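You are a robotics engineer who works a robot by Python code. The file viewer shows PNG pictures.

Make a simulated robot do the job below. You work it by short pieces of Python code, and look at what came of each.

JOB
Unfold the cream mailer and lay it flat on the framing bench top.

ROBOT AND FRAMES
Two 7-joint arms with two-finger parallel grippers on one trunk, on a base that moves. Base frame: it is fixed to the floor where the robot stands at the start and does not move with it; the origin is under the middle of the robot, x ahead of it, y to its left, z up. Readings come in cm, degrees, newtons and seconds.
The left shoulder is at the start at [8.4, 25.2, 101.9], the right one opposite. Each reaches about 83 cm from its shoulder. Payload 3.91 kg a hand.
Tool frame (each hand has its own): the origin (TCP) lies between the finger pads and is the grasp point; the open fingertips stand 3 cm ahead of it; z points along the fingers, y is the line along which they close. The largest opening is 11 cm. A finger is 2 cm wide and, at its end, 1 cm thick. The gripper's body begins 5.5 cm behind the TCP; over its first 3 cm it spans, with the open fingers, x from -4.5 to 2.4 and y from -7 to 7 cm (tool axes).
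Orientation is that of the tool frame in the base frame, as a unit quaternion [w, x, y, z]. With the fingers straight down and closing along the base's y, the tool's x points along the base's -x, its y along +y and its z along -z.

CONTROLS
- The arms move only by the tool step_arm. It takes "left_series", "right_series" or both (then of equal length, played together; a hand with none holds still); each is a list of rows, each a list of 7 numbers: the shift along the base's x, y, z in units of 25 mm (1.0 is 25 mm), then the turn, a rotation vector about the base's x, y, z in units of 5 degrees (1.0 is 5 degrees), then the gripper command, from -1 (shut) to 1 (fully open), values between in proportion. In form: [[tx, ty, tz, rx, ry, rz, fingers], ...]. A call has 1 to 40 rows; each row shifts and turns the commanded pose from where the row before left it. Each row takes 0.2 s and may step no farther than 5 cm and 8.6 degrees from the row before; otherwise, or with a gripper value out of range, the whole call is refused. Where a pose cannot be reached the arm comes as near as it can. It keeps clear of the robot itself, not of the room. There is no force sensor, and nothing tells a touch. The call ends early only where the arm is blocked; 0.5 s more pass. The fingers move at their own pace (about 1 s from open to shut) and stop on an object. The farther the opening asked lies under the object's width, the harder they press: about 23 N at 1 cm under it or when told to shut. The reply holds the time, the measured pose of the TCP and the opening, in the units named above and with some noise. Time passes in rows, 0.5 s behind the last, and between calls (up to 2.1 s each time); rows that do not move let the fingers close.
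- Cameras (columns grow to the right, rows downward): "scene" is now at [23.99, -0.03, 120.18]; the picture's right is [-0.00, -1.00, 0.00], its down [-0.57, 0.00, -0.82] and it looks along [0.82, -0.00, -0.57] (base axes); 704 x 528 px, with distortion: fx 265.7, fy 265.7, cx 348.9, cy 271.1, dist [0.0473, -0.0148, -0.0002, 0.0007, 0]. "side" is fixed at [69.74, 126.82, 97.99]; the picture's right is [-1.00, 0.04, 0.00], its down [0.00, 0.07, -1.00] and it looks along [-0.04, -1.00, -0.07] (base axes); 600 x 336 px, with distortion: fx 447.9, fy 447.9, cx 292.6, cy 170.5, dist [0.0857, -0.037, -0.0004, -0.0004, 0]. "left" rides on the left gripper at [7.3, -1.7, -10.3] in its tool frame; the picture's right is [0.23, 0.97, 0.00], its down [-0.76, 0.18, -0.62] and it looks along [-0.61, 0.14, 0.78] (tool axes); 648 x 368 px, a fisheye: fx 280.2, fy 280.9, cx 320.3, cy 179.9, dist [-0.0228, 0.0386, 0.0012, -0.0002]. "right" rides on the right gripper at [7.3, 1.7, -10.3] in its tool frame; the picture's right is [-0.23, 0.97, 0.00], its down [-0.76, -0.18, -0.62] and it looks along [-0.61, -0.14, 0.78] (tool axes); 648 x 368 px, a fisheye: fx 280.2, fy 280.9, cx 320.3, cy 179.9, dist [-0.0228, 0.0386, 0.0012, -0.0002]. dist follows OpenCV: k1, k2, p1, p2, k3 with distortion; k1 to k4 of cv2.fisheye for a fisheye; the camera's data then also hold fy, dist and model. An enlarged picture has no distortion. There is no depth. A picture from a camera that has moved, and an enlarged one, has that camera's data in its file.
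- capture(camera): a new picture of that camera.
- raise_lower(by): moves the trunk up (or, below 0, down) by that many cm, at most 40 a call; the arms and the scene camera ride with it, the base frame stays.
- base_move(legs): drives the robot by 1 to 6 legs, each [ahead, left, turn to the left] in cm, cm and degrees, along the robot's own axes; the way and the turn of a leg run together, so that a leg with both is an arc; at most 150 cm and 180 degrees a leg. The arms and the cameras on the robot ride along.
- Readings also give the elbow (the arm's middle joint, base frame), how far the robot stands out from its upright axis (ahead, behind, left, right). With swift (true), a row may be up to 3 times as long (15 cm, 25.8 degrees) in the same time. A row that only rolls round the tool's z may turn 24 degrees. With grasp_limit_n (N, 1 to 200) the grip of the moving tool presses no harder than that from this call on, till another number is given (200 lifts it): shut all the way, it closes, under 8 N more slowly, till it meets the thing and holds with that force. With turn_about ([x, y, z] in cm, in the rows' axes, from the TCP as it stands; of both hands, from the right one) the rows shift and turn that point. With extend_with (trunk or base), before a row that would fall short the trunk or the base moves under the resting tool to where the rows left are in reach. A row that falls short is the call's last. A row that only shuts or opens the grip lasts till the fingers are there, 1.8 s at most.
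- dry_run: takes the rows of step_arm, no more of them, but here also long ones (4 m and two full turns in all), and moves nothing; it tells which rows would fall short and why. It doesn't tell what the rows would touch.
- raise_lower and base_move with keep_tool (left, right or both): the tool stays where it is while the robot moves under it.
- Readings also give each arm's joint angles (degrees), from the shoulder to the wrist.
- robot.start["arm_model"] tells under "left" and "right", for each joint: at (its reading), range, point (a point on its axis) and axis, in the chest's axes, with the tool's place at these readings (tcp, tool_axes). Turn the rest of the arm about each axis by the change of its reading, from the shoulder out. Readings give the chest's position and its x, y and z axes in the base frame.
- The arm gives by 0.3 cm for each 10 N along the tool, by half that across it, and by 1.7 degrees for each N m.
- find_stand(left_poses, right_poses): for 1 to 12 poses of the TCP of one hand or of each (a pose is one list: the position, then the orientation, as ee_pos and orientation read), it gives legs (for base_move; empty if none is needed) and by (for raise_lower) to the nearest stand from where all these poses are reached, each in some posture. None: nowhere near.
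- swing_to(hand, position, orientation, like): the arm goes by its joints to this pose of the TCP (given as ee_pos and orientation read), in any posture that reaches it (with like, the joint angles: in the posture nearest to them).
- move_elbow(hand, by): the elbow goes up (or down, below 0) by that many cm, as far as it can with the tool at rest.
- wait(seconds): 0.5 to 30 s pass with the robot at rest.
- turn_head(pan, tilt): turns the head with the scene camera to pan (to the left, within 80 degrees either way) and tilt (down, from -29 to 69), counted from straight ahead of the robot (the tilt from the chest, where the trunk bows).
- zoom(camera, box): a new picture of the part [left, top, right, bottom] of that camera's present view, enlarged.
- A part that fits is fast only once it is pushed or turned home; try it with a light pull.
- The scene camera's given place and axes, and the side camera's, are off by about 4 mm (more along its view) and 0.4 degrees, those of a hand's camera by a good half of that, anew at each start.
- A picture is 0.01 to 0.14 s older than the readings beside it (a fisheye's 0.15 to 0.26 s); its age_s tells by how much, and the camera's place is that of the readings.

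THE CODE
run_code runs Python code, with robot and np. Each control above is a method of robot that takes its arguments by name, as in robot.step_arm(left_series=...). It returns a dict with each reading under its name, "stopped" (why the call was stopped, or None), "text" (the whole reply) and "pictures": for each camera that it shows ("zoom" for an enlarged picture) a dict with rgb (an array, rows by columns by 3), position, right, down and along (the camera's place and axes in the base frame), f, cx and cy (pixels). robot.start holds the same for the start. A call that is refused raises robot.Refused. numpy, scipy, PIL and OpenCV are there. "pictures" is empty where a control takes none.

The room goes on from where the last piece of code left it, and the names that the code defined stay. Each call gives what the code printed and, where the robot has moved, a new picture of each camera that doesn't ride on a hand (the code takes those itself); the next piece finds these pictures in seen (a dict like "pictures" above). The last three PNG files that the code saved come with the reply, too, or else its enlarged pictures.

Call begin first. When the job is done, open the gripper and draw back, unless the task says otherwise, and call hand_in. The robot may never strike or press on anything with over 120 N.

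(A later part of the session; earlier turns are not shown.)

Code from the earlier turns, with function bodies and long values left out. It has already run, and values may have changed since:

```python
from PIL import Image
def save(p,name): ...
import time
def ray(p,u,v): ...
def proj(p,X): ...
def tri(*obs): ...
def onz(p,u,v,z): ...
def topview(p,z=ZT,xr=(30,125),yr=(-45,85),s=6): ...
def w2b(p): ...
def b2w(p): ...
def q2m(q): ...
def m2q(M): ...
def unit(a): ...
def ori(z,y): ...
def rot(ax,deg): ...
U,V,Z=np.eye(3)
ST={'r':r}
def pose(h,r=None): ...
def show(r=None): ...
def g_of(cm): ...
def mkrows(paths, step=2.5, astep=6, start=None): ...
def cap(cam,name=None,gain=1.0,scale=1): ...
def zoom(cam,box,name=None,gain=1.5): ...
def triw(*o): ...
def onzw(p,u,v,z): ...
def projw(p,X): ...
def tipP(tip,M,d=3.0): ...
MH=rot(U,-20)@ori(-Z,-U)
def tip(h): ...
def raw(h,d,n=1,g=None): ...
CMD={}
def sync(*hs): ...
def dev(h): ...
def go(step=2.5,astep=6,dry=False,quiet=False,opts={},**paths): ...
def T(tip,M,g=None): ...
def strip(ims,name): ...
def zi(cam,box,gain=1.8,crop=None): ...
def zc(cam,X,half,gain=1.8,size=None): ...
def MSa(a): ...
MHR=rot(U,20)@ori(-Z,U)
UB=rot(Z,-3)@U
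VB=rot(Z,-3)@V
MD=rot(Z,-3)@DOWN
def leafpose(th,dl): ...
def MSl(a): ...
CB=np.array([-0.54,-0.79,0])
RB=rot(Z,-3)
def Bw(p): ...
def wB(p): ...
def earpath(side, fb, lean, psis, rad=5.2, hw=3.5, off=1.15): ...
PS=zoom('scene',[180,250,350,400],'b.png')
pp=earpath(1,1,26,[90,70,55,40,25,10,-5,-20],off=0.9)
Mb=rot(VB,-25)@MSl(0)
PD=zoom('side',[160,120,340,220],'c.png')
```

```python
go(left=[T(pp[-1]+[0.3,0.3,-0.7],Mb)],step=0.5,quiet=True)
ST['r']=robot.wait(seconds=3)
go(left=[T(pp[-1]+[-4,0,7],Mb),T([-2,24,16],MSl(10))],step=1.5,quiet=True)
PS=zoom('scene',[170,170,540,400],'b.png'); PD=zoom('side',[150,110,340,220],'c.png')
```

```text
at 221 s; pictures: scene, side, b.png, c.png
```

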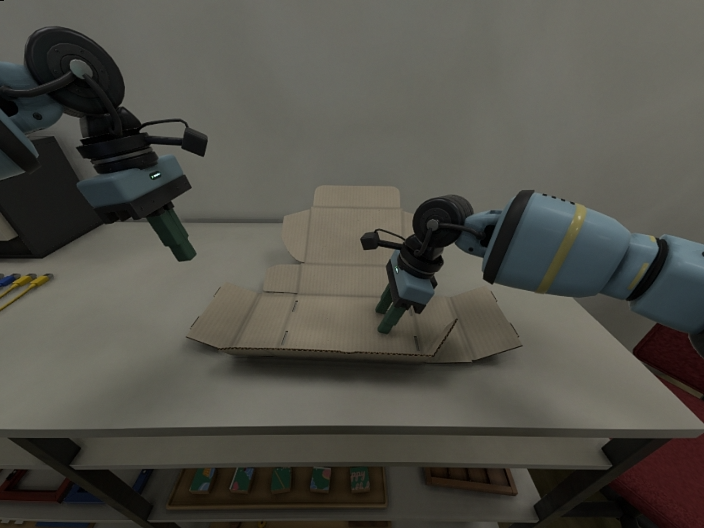

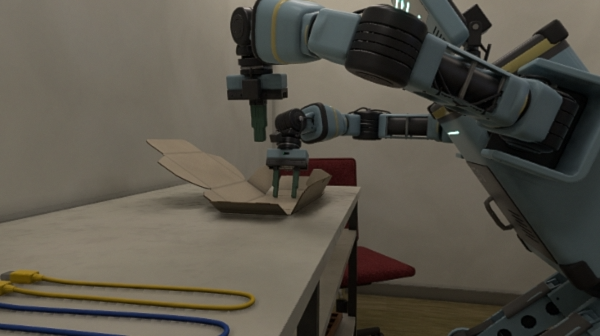

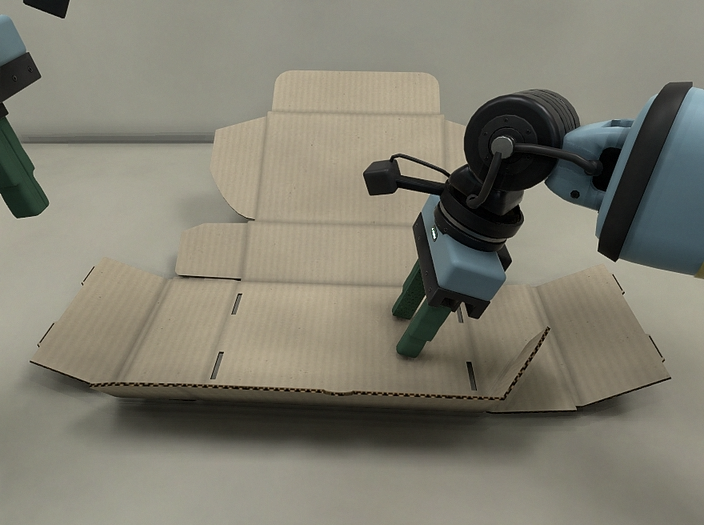

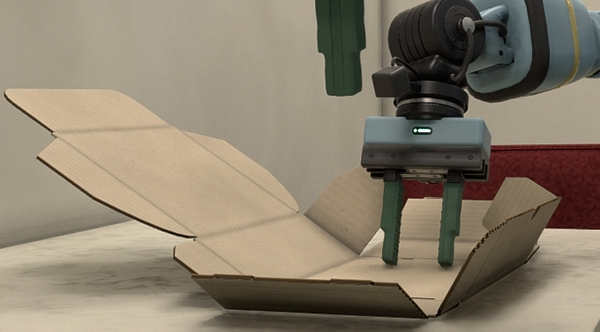

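```python
def measL():
    return zi('side',[190,170,330,225],1.5)
i0=measL()
q=Bw([0,20.4,0])
go(left=[T(q+[0,0,6],MSl(0)),T(q+[0,0,1.5],MSl(0))],step=2,quiet=True)
go(left=[T(q+[0,0,-0.2],MSl(0))],step=0.5)
i1=measL()
ST['r']=robot.wait(seconds=30)
go(left=[T(q+[0,0,10],MSl(0))],step=2,quiet=True)
i2=measL()
ST['r']=robot.wait(seconds=20)
i3=measL()
Image.fromarray(np.vstack([np.hstack([i0,i1]),np.hstack([i2,i3])])).save('a.png')
```

```text
left tip [ 0.49 19.59  0.55] z [ 0.01  0.   -1.  ] y [-1.    0.05 -0.01] open 0.01 dev [-0.05  0.    0.75] [ 0.12 -0.4   0.27] j [133.0, 31.7, -99.7, 79.6, -82.3, 86.0, -45.4]
right tip [-0.45 -6.37  0.75] z [ 0.01  0.34 -0.94] y [ 1.   -0.    0.01] open 4.0 dev [ 0.04 -0.17  0.55] [ 0.06 -0.29 -0.14] j [126.5, 25.1, -91.0, 78.6, -76.2, 74.0, -38.4]
at 276 s; pictures: scene, side, a.png
```

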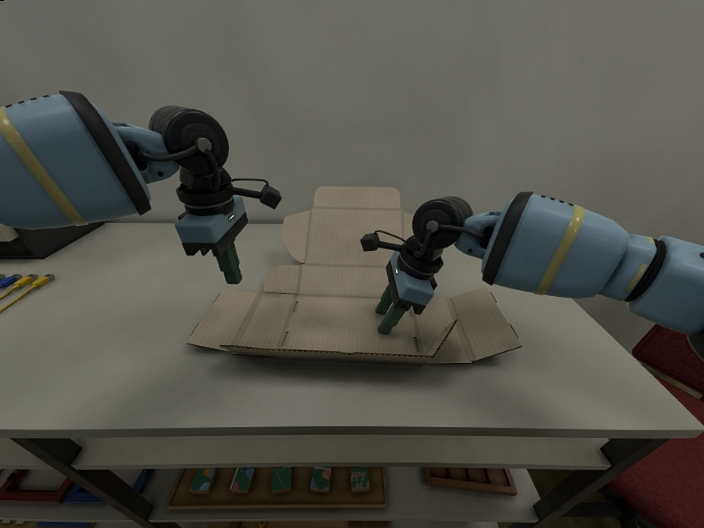

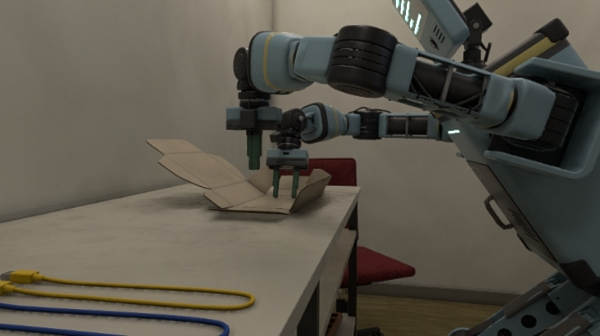

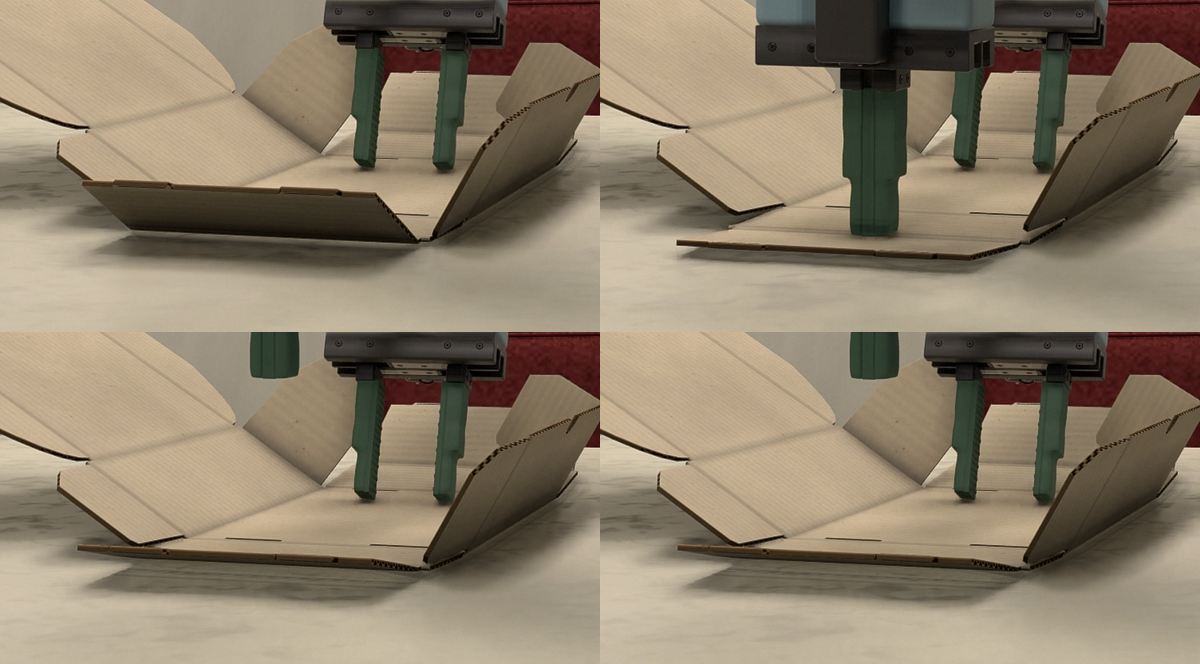

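```python
go(right=[T([-0.5,-6.2,2],MHR),T([-2,-8,12],MHR),T([-3,-24,15],MSa(10),-1)],step=2,quiet=True)
go(left=[T([-1,8,10],MH,g_of(4)),T([-0.5,4.5,1.5],MH)],step=2,quiet=True)
go(left=[T([-0.5,4.5,0.9],MH),T([-0.5,4.5,0.3],MH)],step=0.4)
PS=zoom('scene',[380,230,530,380],'a.png'); PD=zoom('side',[230,140,340,220],'b.png'); p=cap('right','c.png',1.2,1.5)
```

```text
left tip [-0.71  4.35  0.93] z [ 0.   -0.35 -0.94] y [-1. -0. -0.] open 3.96 dev [-0.22 -0.13  0.62] [-0.36 -0.03  0.15] j [126.2, 23.3, -91.5, 78.4, -76.3, 73.0, -36.5]
right tip [ -2.86 -24.17  14.94] z [ 0.01  0.17 -0.99] y [ 1.   -0.07 -0.  ] open 0.02 dev [ 0.14 -0.17 -0.05] [-0.06  0.01 -0.36] j [139.3, 42.3, -85.6, 83.0, -73.6, 98.4, -42.6]
at 284 s; pictures: scene, side, a.png, b.png, c.png
```

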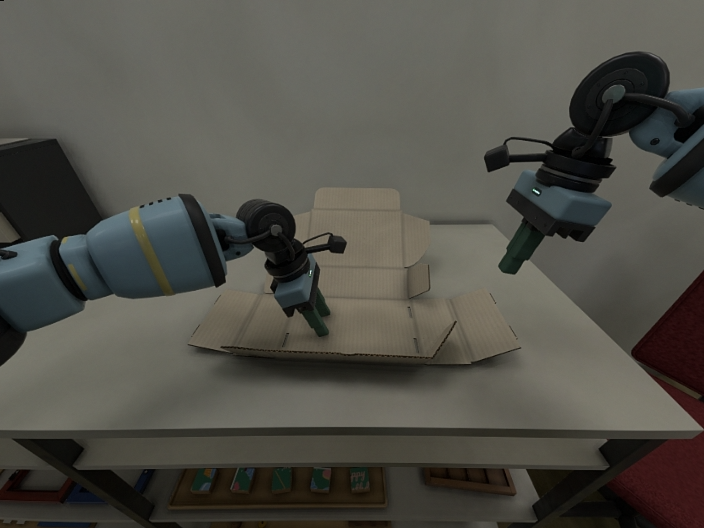

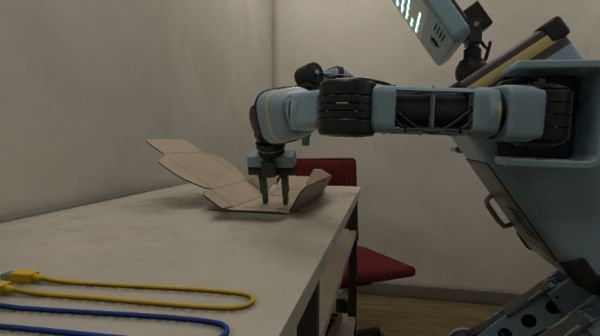

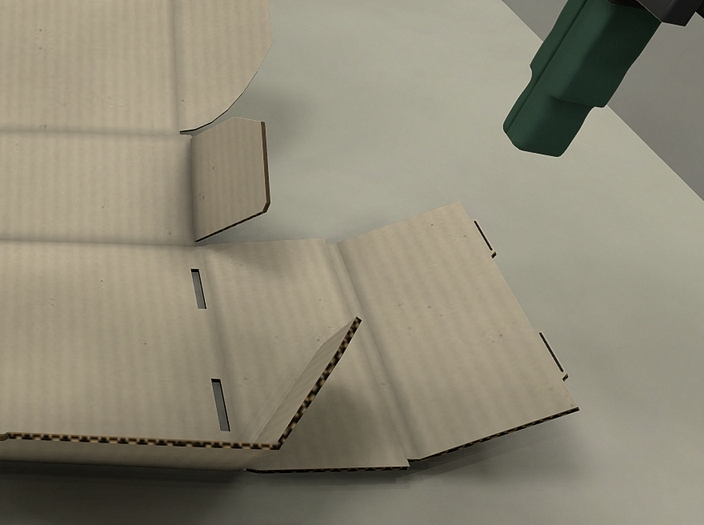

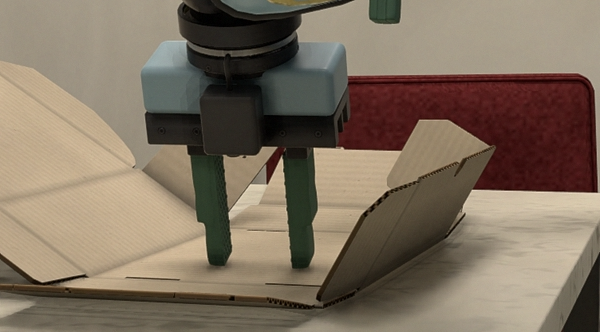

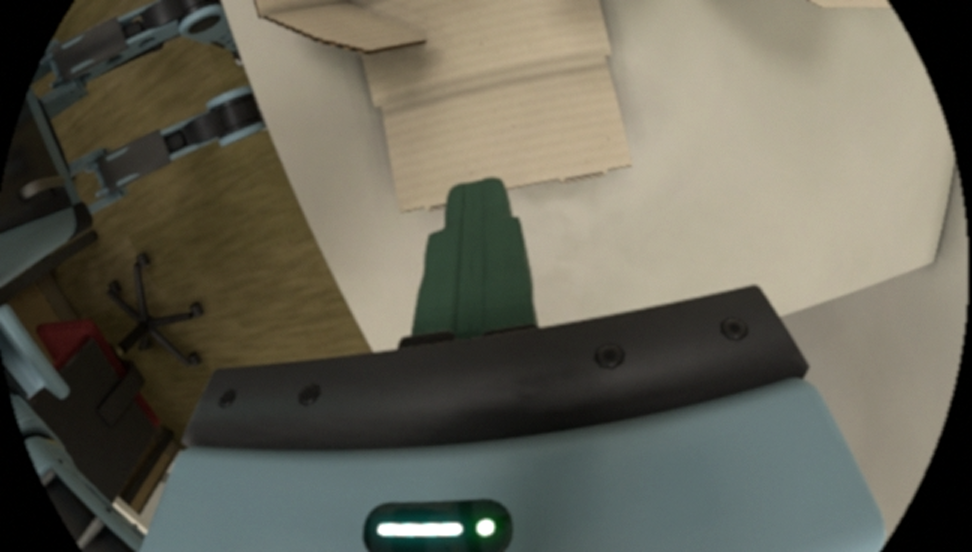

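```python
MV=rot(Z,-3)@ori(-Z,U)
print(wB(onzw(PS,279,447,6.7)),wB(onzw(PS,246,470,0.5)),wB(onzw(PS,196,243,0.7)))
pp=earpath(-1,-1,31,[88,70,55,40,25,10,-5,-14]); print(np.array(pp))
go(right=[T(pp[0]+[0.5,0,9],MV),T(pp[0]+[0.5,0,0],MV)],step=2,quiet=True)
go(right=[T(q,MV) for q in pp[1:]],step=0.7)
zoom('scene',[380,250,550,400],'a.png')
ST['r']=robot.wait(seconds=2)
go(right=[T(pp[-1]+[2.5,0,1.5],MV),T(pp[-1]+[5,0,10],MV)],step=1.5,quiet=True)
pb=earpath(-1,1,55,[95,75,60,45,30,15,3],off=1.0); print(np.array(pb))
Mb=rot(VB,-12)@MV
go(right=[T(pb[0]+[-2,0.6,7],Mb),T(pb[0]+[0,0.6,0],Mb)],step=2,quiet=True)
go(right=[T(q,Mb) for q in pb[1:]],step=0.7)
zoom('scene',[360,180,550,400],'b.png'); zoom('side',[130,110,340,225],'c.png')
```

```text
[-11.48 -12.05   6.7 ] [ -8.08 -12.29   0.5 ] [  8.21 -12.09   0.7 ]
[[ -6.34 -11.83   5.98]
 [ -6.38 -13.48   5.82]
 [ -6.74 -14.78   5.49]
 [ -7.36 -15.93   5.02]
 [ -8.2  -16.87   4.43]
 [ -9.23 -17.55   3.77]
 [-10.4  -17.89   3.07]
 [-11.13 -17.93   2.65]]
left tip [-0.77  4.32  0.92] z [-0.   -0.35 -0.94] y [-1.  0.  0.] open 4.0 dev [-0.26 -0.16  0.61] [-0.36  0.09 -0.1 ] j [125.2, 23.2, -91.8, 78.0, -76.5, 72.4, -37.0]
right tip [-11.02 -17.96   2.69] z [ 0.01 -0.   -1.  ] y [ 1.   -0.06  0.01] open 0.02 dev [ 0.08 -0.04  0.04] [-0.03 -0.57 -0.31] j [130.6, 41.5, -92.7, 108.6, -85.2, 89.8, -19.8]
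[[  6.73 -12.03   6.55]
 [  6.52 -13.83   6.42]
 [  6.59 -15.13   6.  ]
 [  6.82 -16.31   5.32]
 [  7.18 -17.31   4.44]
 [  7.65 -18.14   3.41]
 [  8.15 -18.67   2.53]]
left tip [-0.76  4.32  0.92] z [-0.   -0.35 -0.94] y [-1.  0.  0.] open 4.0 dev [-0.26 -0.17  0.61] [-0.29  0.03 -0.02] j [124.9, 23.1, -92.0, 77.9, -76.6, 72.3, -37.1]
right tip [  8.09 -18.79   2.47] z [ 0.21 -0.01 -0.98] y [ 0.98 -0.06  0.21] open 0.02 dev [-0.07 -0.11 -0.06] [-0.04 -0.07 -0.32] j [127.5, 25.1, -92.3, 67.0, -95.2, 82.2, -44.5]
at 301 s; pictures: scene, side, a.png, b.png, c.png
```

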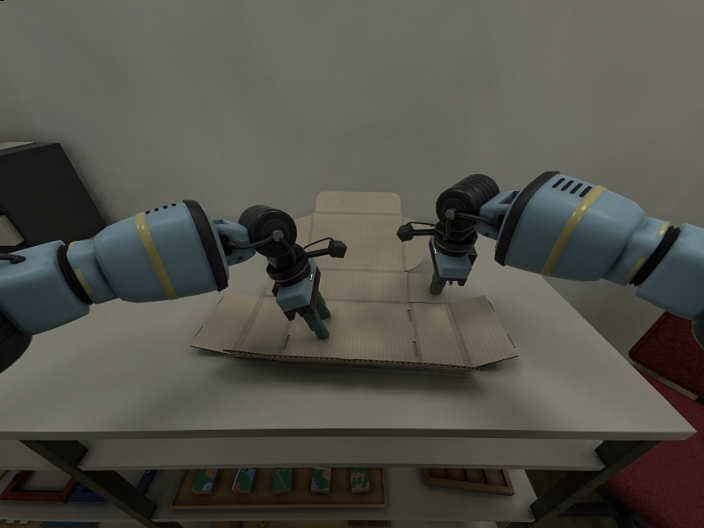

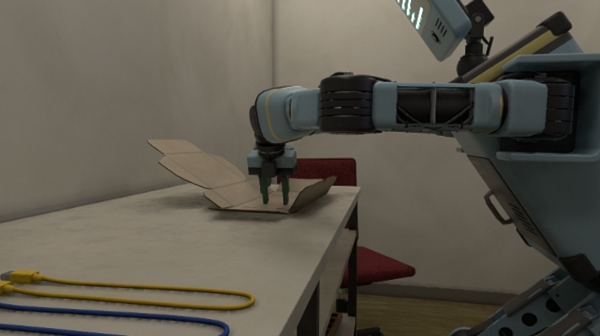

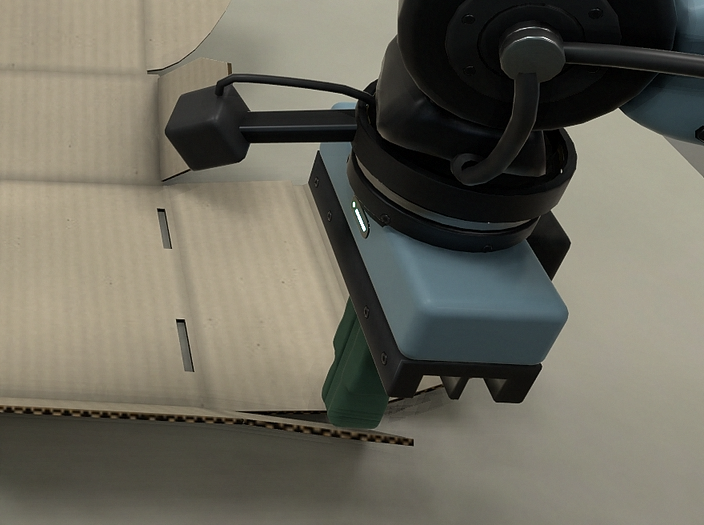

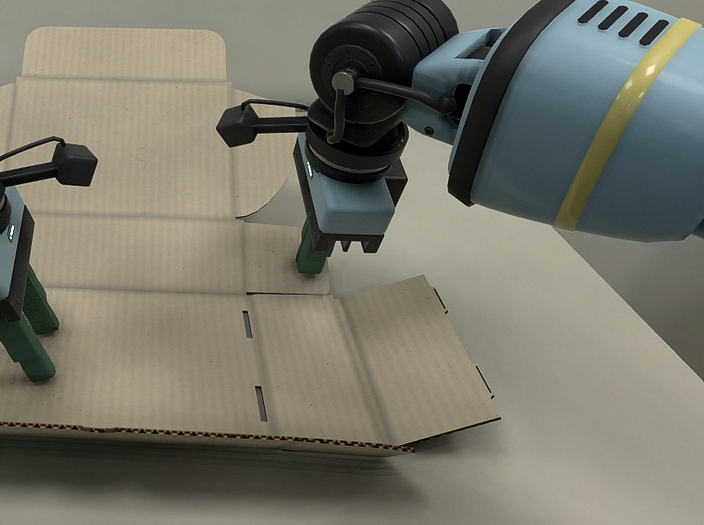

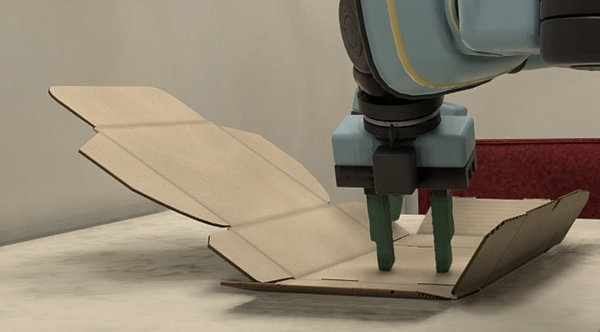

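```python
go(right=[T(Bw([10,-17.5,1.7]),rot(VB,-6)@MV),T(Bw([11.2,-17.3,0.8]),MV),T(Bw([11.3,-17.3,0.2]),MV)],step=0.35,astep=2)
zoom('side',[110,110,340,235],'a.png')
ST['r']=robot.wait(seconds=8)
go(right=[T(Bw([11.3,-17.3,8]),MV),T(Bw([0,-22,12]),MV)],step=2,quiet=True)
zoom('scene',[170,170,540,400],'b.png'); zoom('side',[110,110,340,235],'c.png')
```

```text
left tip [-0.69  4.32  0.92] z [ 0.   -0.35 -0.94] y [-1.   -0.01 -0.  ] open 4.0 dev [-0.21 -0.17  0.61] [-0.33 -0.14  0.43] j [124.9, 23.1, -92.0, 77.9, -76.7, 72.0, -36.8]
right tip [  9.78 -18.81   0.58] z [ 0.  0. -1.] y [ 1.   -0.06  0.  ] open 0.02 dev [-0.07 -0.16  0.38] [ 0.1  -0.23 -0.31] j [125.0, 11.3, -91.2, 36.1, -88.6, 90.1, -62.2]
at 314 s; pictures: scene, side, a.png, b.png, c.png
```

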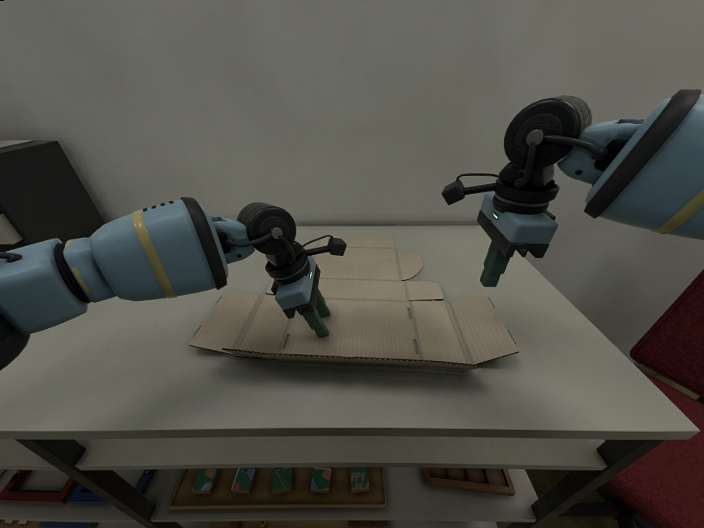

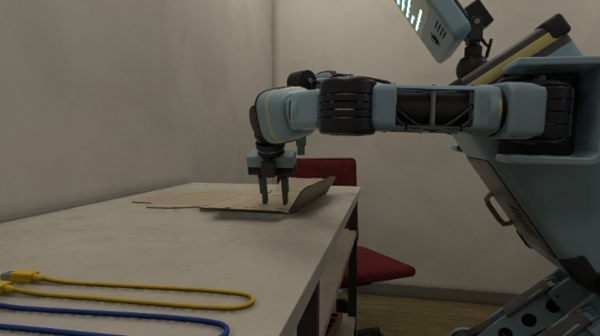

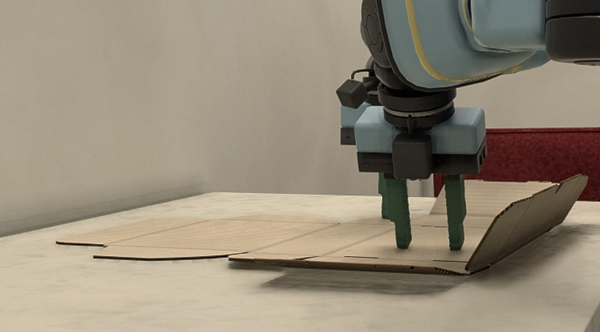

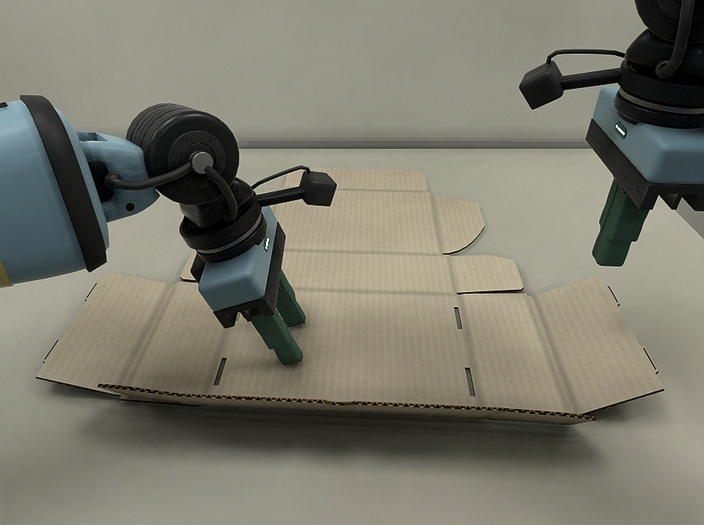

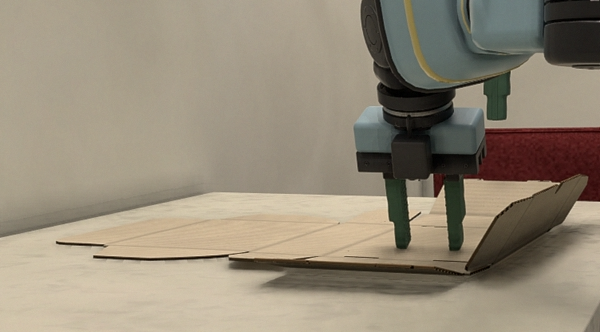

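```python
def arc(v,leans,r=4.6):
    return [T(Bw([-7.9-r*np.sin(np.radians(a))+1.0,v,0.45+r*np.cos(np.radians(a))]),MV) for a in leans]
go(right=[T(Bw([-8,-7,9]),MV),T(Bw([-8.2,-7,4.3]),MV)],step=2,quiet=True)
go(right=arc(-7,[38,50,62,74,85])+[T(Bw([-11.5,-7,0.1]),MV)],step=0.5)
ST['r']=robot.wait(seconds=5)
go(right=[T(Bw([-11.5,-7,7]),MV)],step=2,quiet=True)
zoom('side',[170,160,350,235],'a.png')
def press(h,u,v,M,secs=20,zc=-0.2,hi=6):
    go(**{h:[T(Bw([u,v,hi]),M),T(Bw([u,v,1.6]),M)]},step=2,quiet=True)
    go(**{h:[T(Bw([u,v,zc]),M)]},step=0.5,quiet=True); print(h,u,v,'tip',wB(tip(h)),'dev',dev(h)[0])
    if secs: ST['r']=robot.wait(seconds=secs)
    go(**{h:[T(Bw([u,v,hi]),M)]},step=2,quiet=True)
PS=zoom('scene',[170,220,540,410],'b.png')
```

```text
left tip [-0.48  4.26  0.88] z [ 0.   -0.35 -0.94] y [-1. -0. -0.] open 3.98 dev [ 0.   -0.23  0.57] [-0.32 -0.2   0.11] j [124.1, 23.0, -92.1, 77.5, -77.0, 71.7, -37.4]
right tip [-12.5   -7.36   0.48] z [ 0. -0. -1.] y [ 1.   -0.05  0.  ] open 0.02 dev [-0.12 -0.18  0.38] [-0.06 -0.25 -0.15] j [125.8, 25.4, -92.0, 104.2, -88.6, 88.4, -8.2]
at 326 s; pictures: scene, side, a.png, b.png
```

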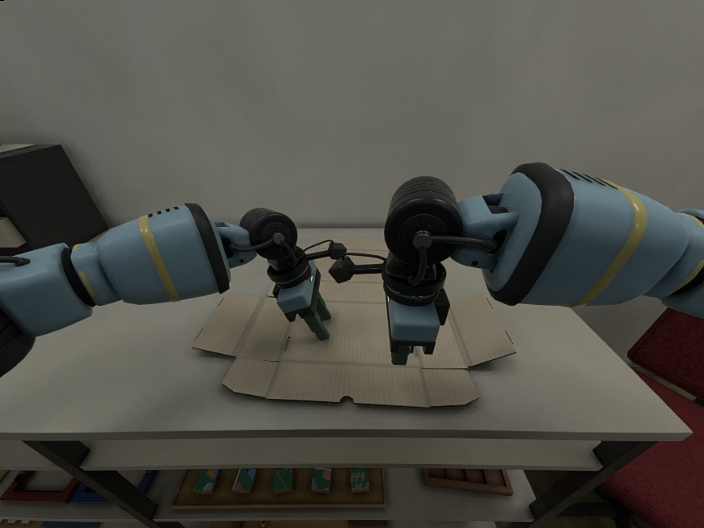

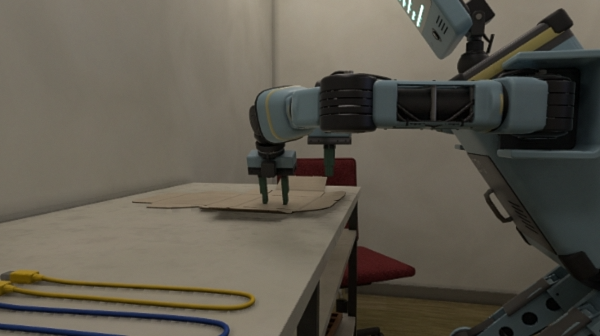

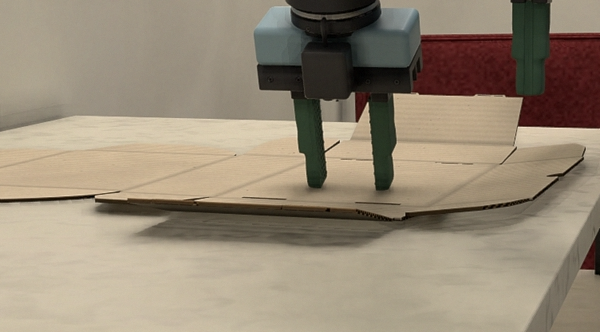

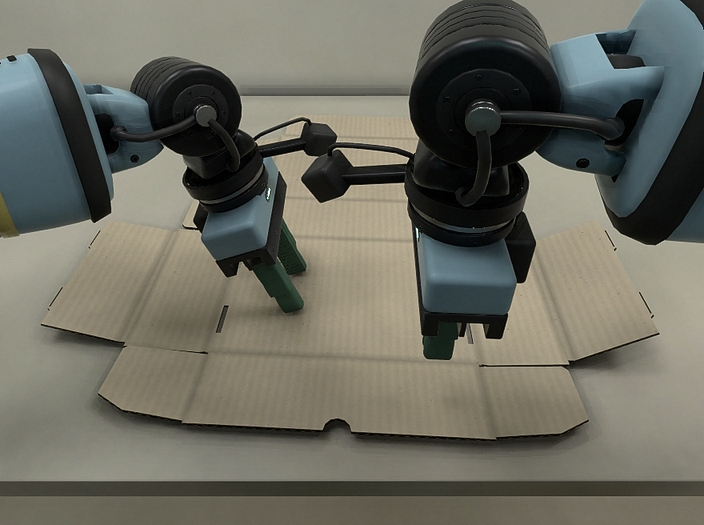

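```python
def look(): return zi('scene',[400,280,540,385],1.5)
go(right=[T(Bw([-4,-20.4,8]),MV)],step=2,quiet=True)
i0=look()
press('right',0,-20.6,MV,secs=0,hi=9); i1=look()
press('right',0,-20.6,MV,secs=30,hi=9); i2=look()
strip([i[:,60:680] for i in (i0,i1,i2)],'a.png')
```

```text
right 0 -20.6 tip [ -0.01 -20.82   0.52] dev [-0.04 -0.22  0.72]
right 0 -20.6 tip [ -0.23 -20.78   0.48] dev [-0.26 -0.18  0.68]
at 368 s; pictures: scene, side, a.png
```

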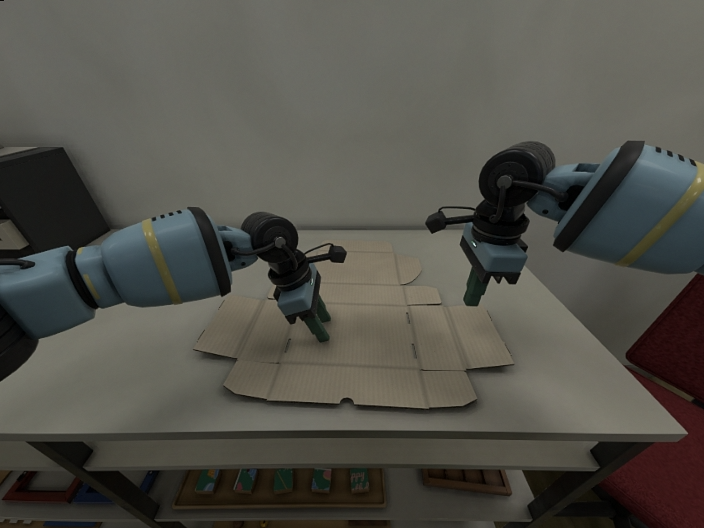

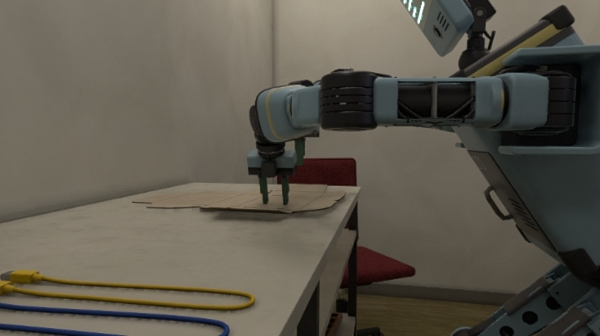

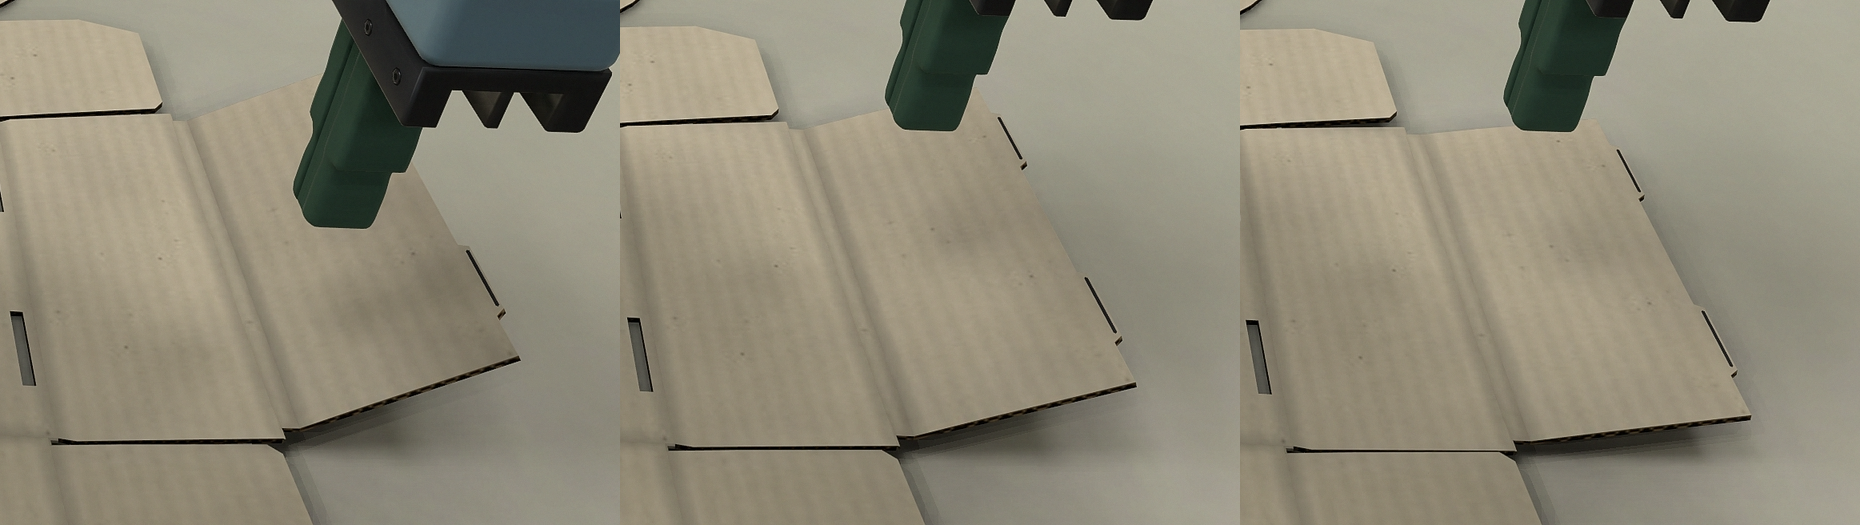

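```python
MLV=MSl(0)
def press2(pl,pr,secs,g=g_of(4),hi=7,zl=-0.05,zr=0.0,Ml=MLV,Mr=MV):
    go(left=[T(Bw([*pl,hi]),Ml,g),T(Bw([*pl,1.6]),Ml)],right=[T(Bw([*pr,hi]),Mr,g),T(Bw([*pr,1.6]),Mr)],step=2,quiet=True)
    go(left=[T(Bw([*pl,zl]),Ml)],right=[T(Bw([*pr,zr]),Mr)],step=0.4,quiet=True)
    for h in ('left','right'): print(h,wB(tip(h)),dev(h)[0])
    while secs>0: ST['r']=robot.wait(seconds=min(30,secs)); secs-=30
def lift2(hi=9):
    go(left=[(CMD['left'][0]+[0,0,hi],None)],right=[(CMD['right'][0]+[0,0,hi],None)],step=1.5,quiet=True)
go(left=[T([-0.5,4.5,2],MH),T([-0.5,8,9],MLV)],step=1.5,quiet=True)
t=time.time()
press2((0,22.6),(0,-22.6),120)
zoom('scene',[150,220,560,410],'a.png')
lift2(); print(time.time()-t)
zoom('scene',[150,220,560,410],'b.png'); zoom('side',[170,160,350,235],'c.png')
```

```text
left [-0.24 22.47  0.45] [-0.25 -0.12  0.5 ]
right [ -0.19 -22.76   0.51] [-0.2  -0.15  0.51]
152.8665623664856
at 496 s; pictures: scene, side, a.png, b.png, c.png
```

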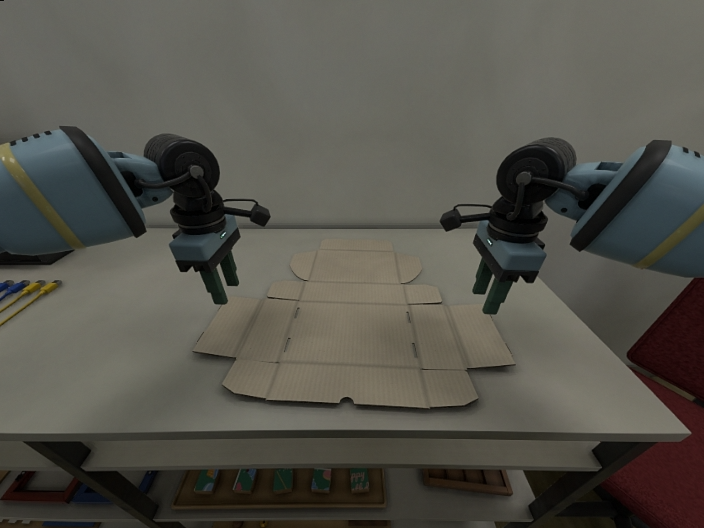

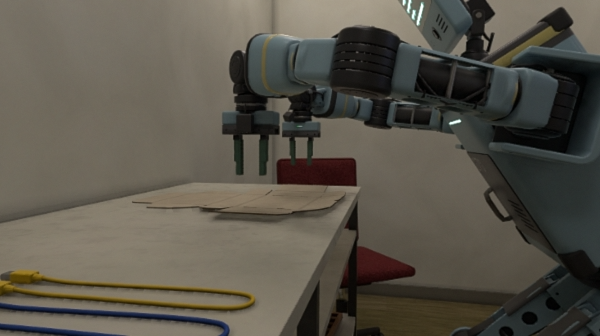

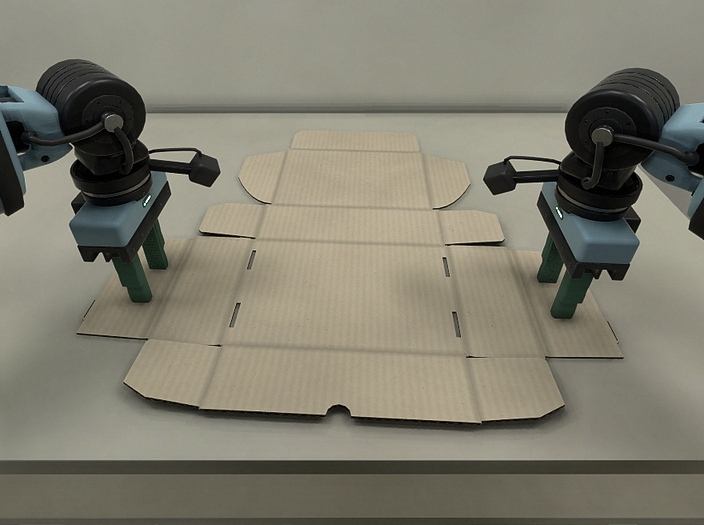

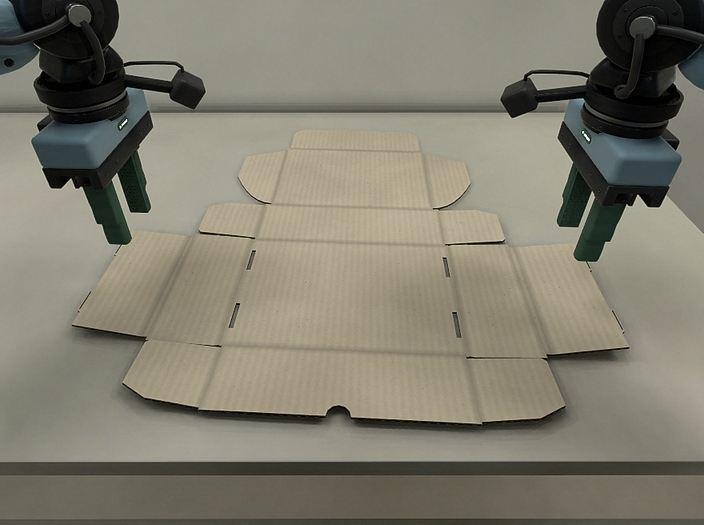

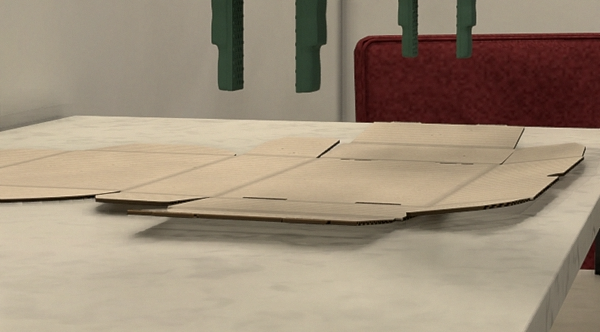

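```python
press2((-11.6,15.3),(-11.6,-15.3),60,g=g_of(1.5))
zoom('side',[170,160,350,235],'a.png')
lift2(7)
go(left=[T(Bw([11.4,15.3,7]),MLV),T(Bw([11.4,15.3,0.3]),MLV)],right=[T(Bw([11.4,-15.3,7]),MV),T(Bw([11.4,-15.3,0.3]),MV)],dry=True)
zoom('scene',[150,220,560,410],'b.png'); zoom('side',[170,160,350,235],'c.png')
```

```text
left [-11.74  15.18   0.49] [-0.16 -0.11  0.54]
right [-11.75 -15.5    0.48] [-0.19 -0.19  0.48]
left hand would fall short: row 10 (row 10: the arm is stretched; short by 1.2 cm and 0.0 degrees; the last pose is in reach with the trunk moved by -5.0 cm; with extend_with the robot looks for a place from which the rows are in reach)
at 561 s; pictures: scene, side, a.png, b.png, c.png
```

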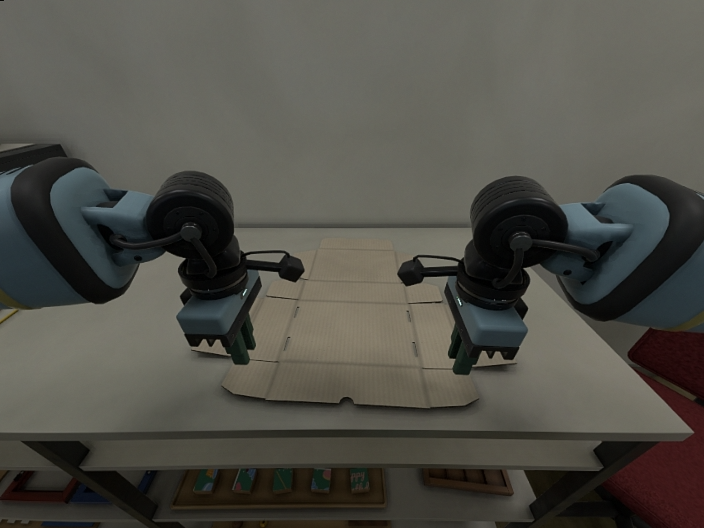

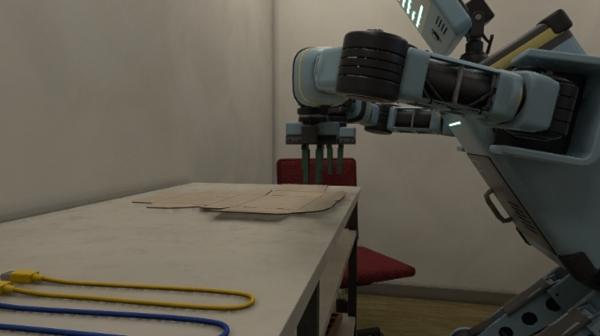

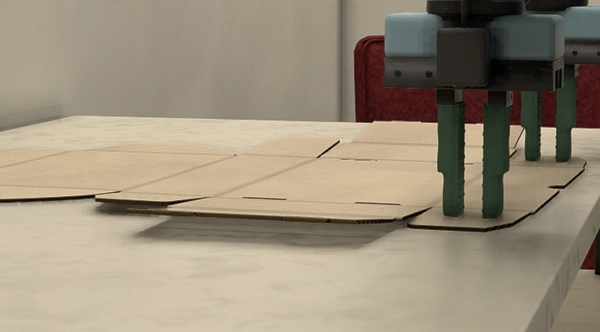

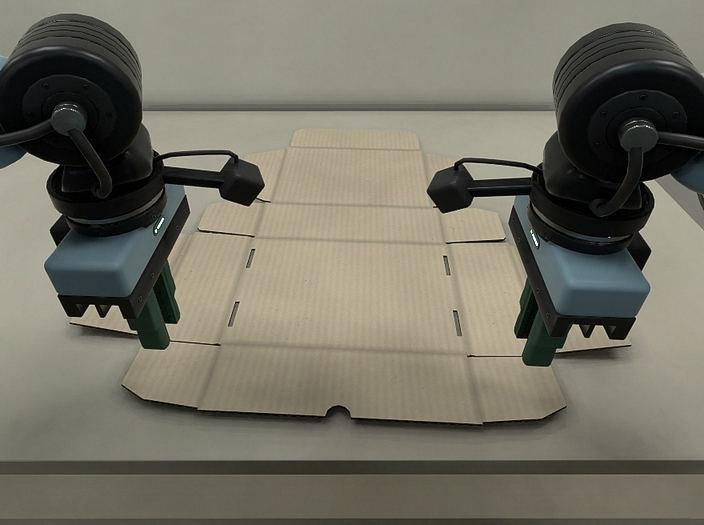

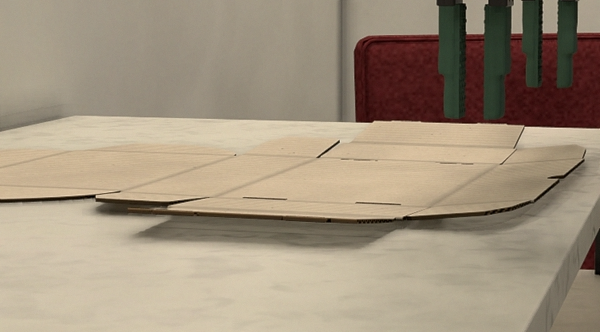

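```python
go(left=[T([-5,30,18],MSl(10))],right=[T([-5,-30,18],MSa(10))],step=2,quiet=True)
PS=zoom('scene',[170,225,540,420],'a.png'); PD1=zoom('side',[190,185,290,235],'b.png'); PD2=zoom('side',[260,175,360,225],'c.png')
```

```text
at 564 s; pictures: scene, side, a.png, b.png, c.png
```

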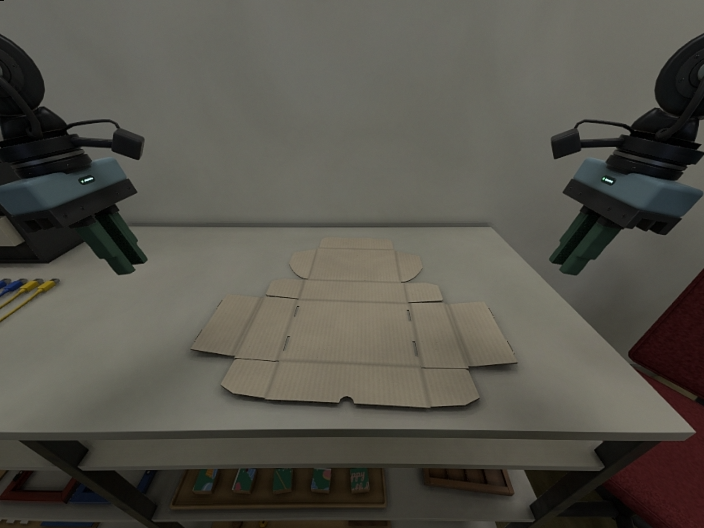

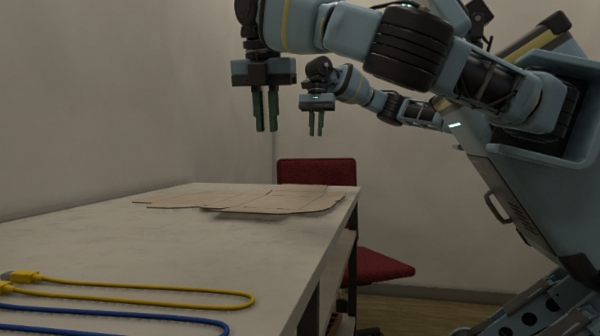

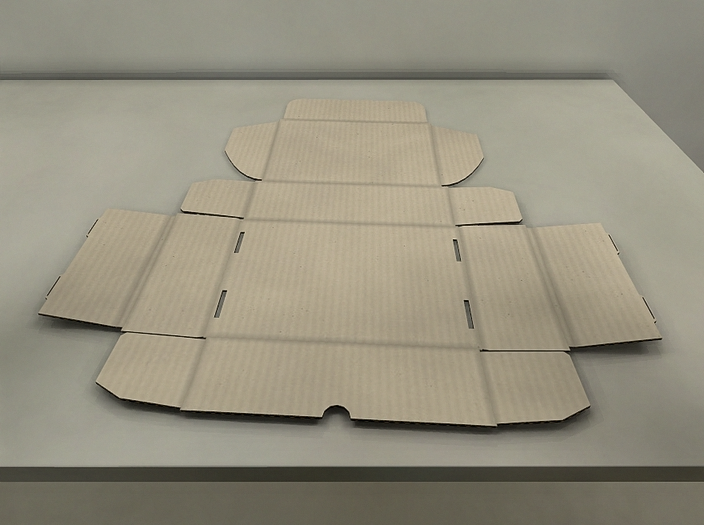

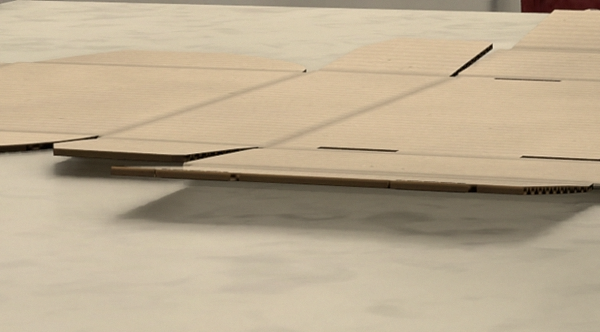

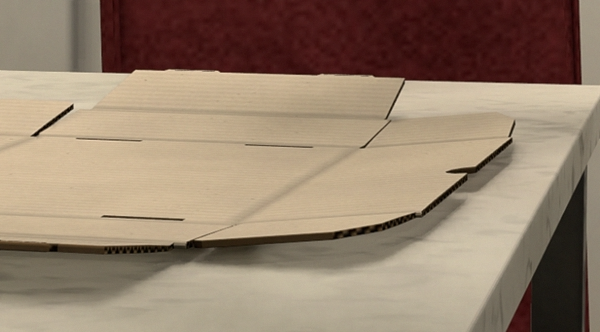

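```python
for n,a,P,b in [('slot LF front',(217,317),PD2,(183,219)),('slot RF front',(471,328),PD2,(313,147)),('slot LB back',(242,232),PD1,(319,147)),('L leaf back',(106,209),PD1,(111,167)),('L leaf front',(39,313),PD1,(524,187)),('R leaf front',(661,337),PD2,(404,78)),('R leaf back',(600,223),PD2,(134,70)),('FL ear',(96,381),PD2,(333,232)),('FR ear',(590,406),PD2,(492,112)),('FR ear2',(562,419),PD2,(514,121)),('front wall R',(497,425),PD2,(511,139)),('front wall L',(181,409),PD2,(421,213)),('BR ear',(522,219),PD2,(72,104)),('BL ear',(181,210),PD1,(183,156))]:
    X,e=triw((PS,*a),(P,*b)); print(n,wB(X),e)
print(onzw(PS,0,466,0.3),onzw(PS,704,466,0.3),onzw(PS,613,80,0.3),onzw(PS,704,174,0.3))
```

```text
slot LF front [-5.85 12.04  0.16] [0.28, 0.28]
slot RF front [ -5.76 -11.8   -0.1 ] [0.3, 0.3]
slot LB back [ 5.72 12.02  0.27] [0.37, 0.37]
L leaf back [ 7.09 27.79  1.88] [0.34, 0.34]
L leaf front [-7.44 27.86  1.75] [0.29, 0.29]
R leaf front [ -7.16 -27.88   1.53] [0.29, 0.29]
R leaf back [  7.58 -27.82   1.68] [0.38, 0.38]
FL ear [-13.41  20.05   1.18] [0.22, 0.22]
FR ear [-13.16 -19.9    0.7 ] [0.08, 0.08]
FR ear2 [-14.48 -17.35   0.66] [0.21, 0.21]
front wall R [-15.06 -12.26   0.43] [0.2, 0.2]
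front wall L [-15.18  12.53   0.76] [0.21, 0.21]
BR ear [  8.64 -19.71   0.82] [0.52, 0.52]
BL ear [ 8.17 19.59  1.03] [0.44, 0.44]
[-18.84  24.87   0.3 ] [-19.02 -26.71   0.3 ] [ 45.35 -48.12   0.3 ] [ 17.28 -47.82   0.3 ]
at 564 s; pictures: none, as the robot has not moved
```

```python
def Mside(s,elev): return rot(UB,-s*(90-elev))@MD
def BP(s,v,z,u=0.0): return Bw([u,s*v,z])
go(right=[T([-2,-8,10],MHR,g_of(4)),T([-0.5,0,1.6],MHR)],step=2,quiet=True)
go(right=[T([-0.5,0,0.9],MHR),T([-0.5,0,0.4],MHR)],step=0.4,quiet=True)
M=Mside(1,35); w=3.0
def tc_from_lowpad(s,v,z,M,w): 
    ylow=M[:,1]*(1 if M[2,1]<0 else -1); return BP(s,v,z)-w/2*ylow
t_a=tc_from_lowpad(1,29.2,1.35,M,w); print(t_a)
path=[T(t_a+[0,2,9],Mside(1,60),g_of(w)),T(t_a+[0,1,4],M),T(t_a+[0,0,0.6],M)]
go(left=path,dry=True)
go(left=path,step=1.5)
zoom('scene',[100,270,280,390],'a.png'); zoom('side',[190,150,330,235],'b.png'); cap('left','c.png',1.2,1.5)
```

```text
[ 0.94 27.51  2.58]
every row is in reach
left tip [ 0.7  27.58  3.22] z [-0.04 -0.82 -0.57] y [ 0.03  0.57 -0.82] open 3.01 dev [-0.23  0.07  0.04] [-0.06  0.18  0.02] j [106.5, 48.7, -64.4, 62.5, -51.6, 86.6, -171.5]
right tip [-0.61 -0.17  0.7 ] z [ 0.    0.34 -0.94] y [ 1. -0.  0.] open 4.02 dev [-0.13 -0.17  0.3 ] [ 0.13 -0.2  -0.12] j [120.3, 16.2, -81.0, 74.1, -85.3, 79.3, -33.4]
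at 574 s; pictures: scene, side, a.png, b.png, c.png
```

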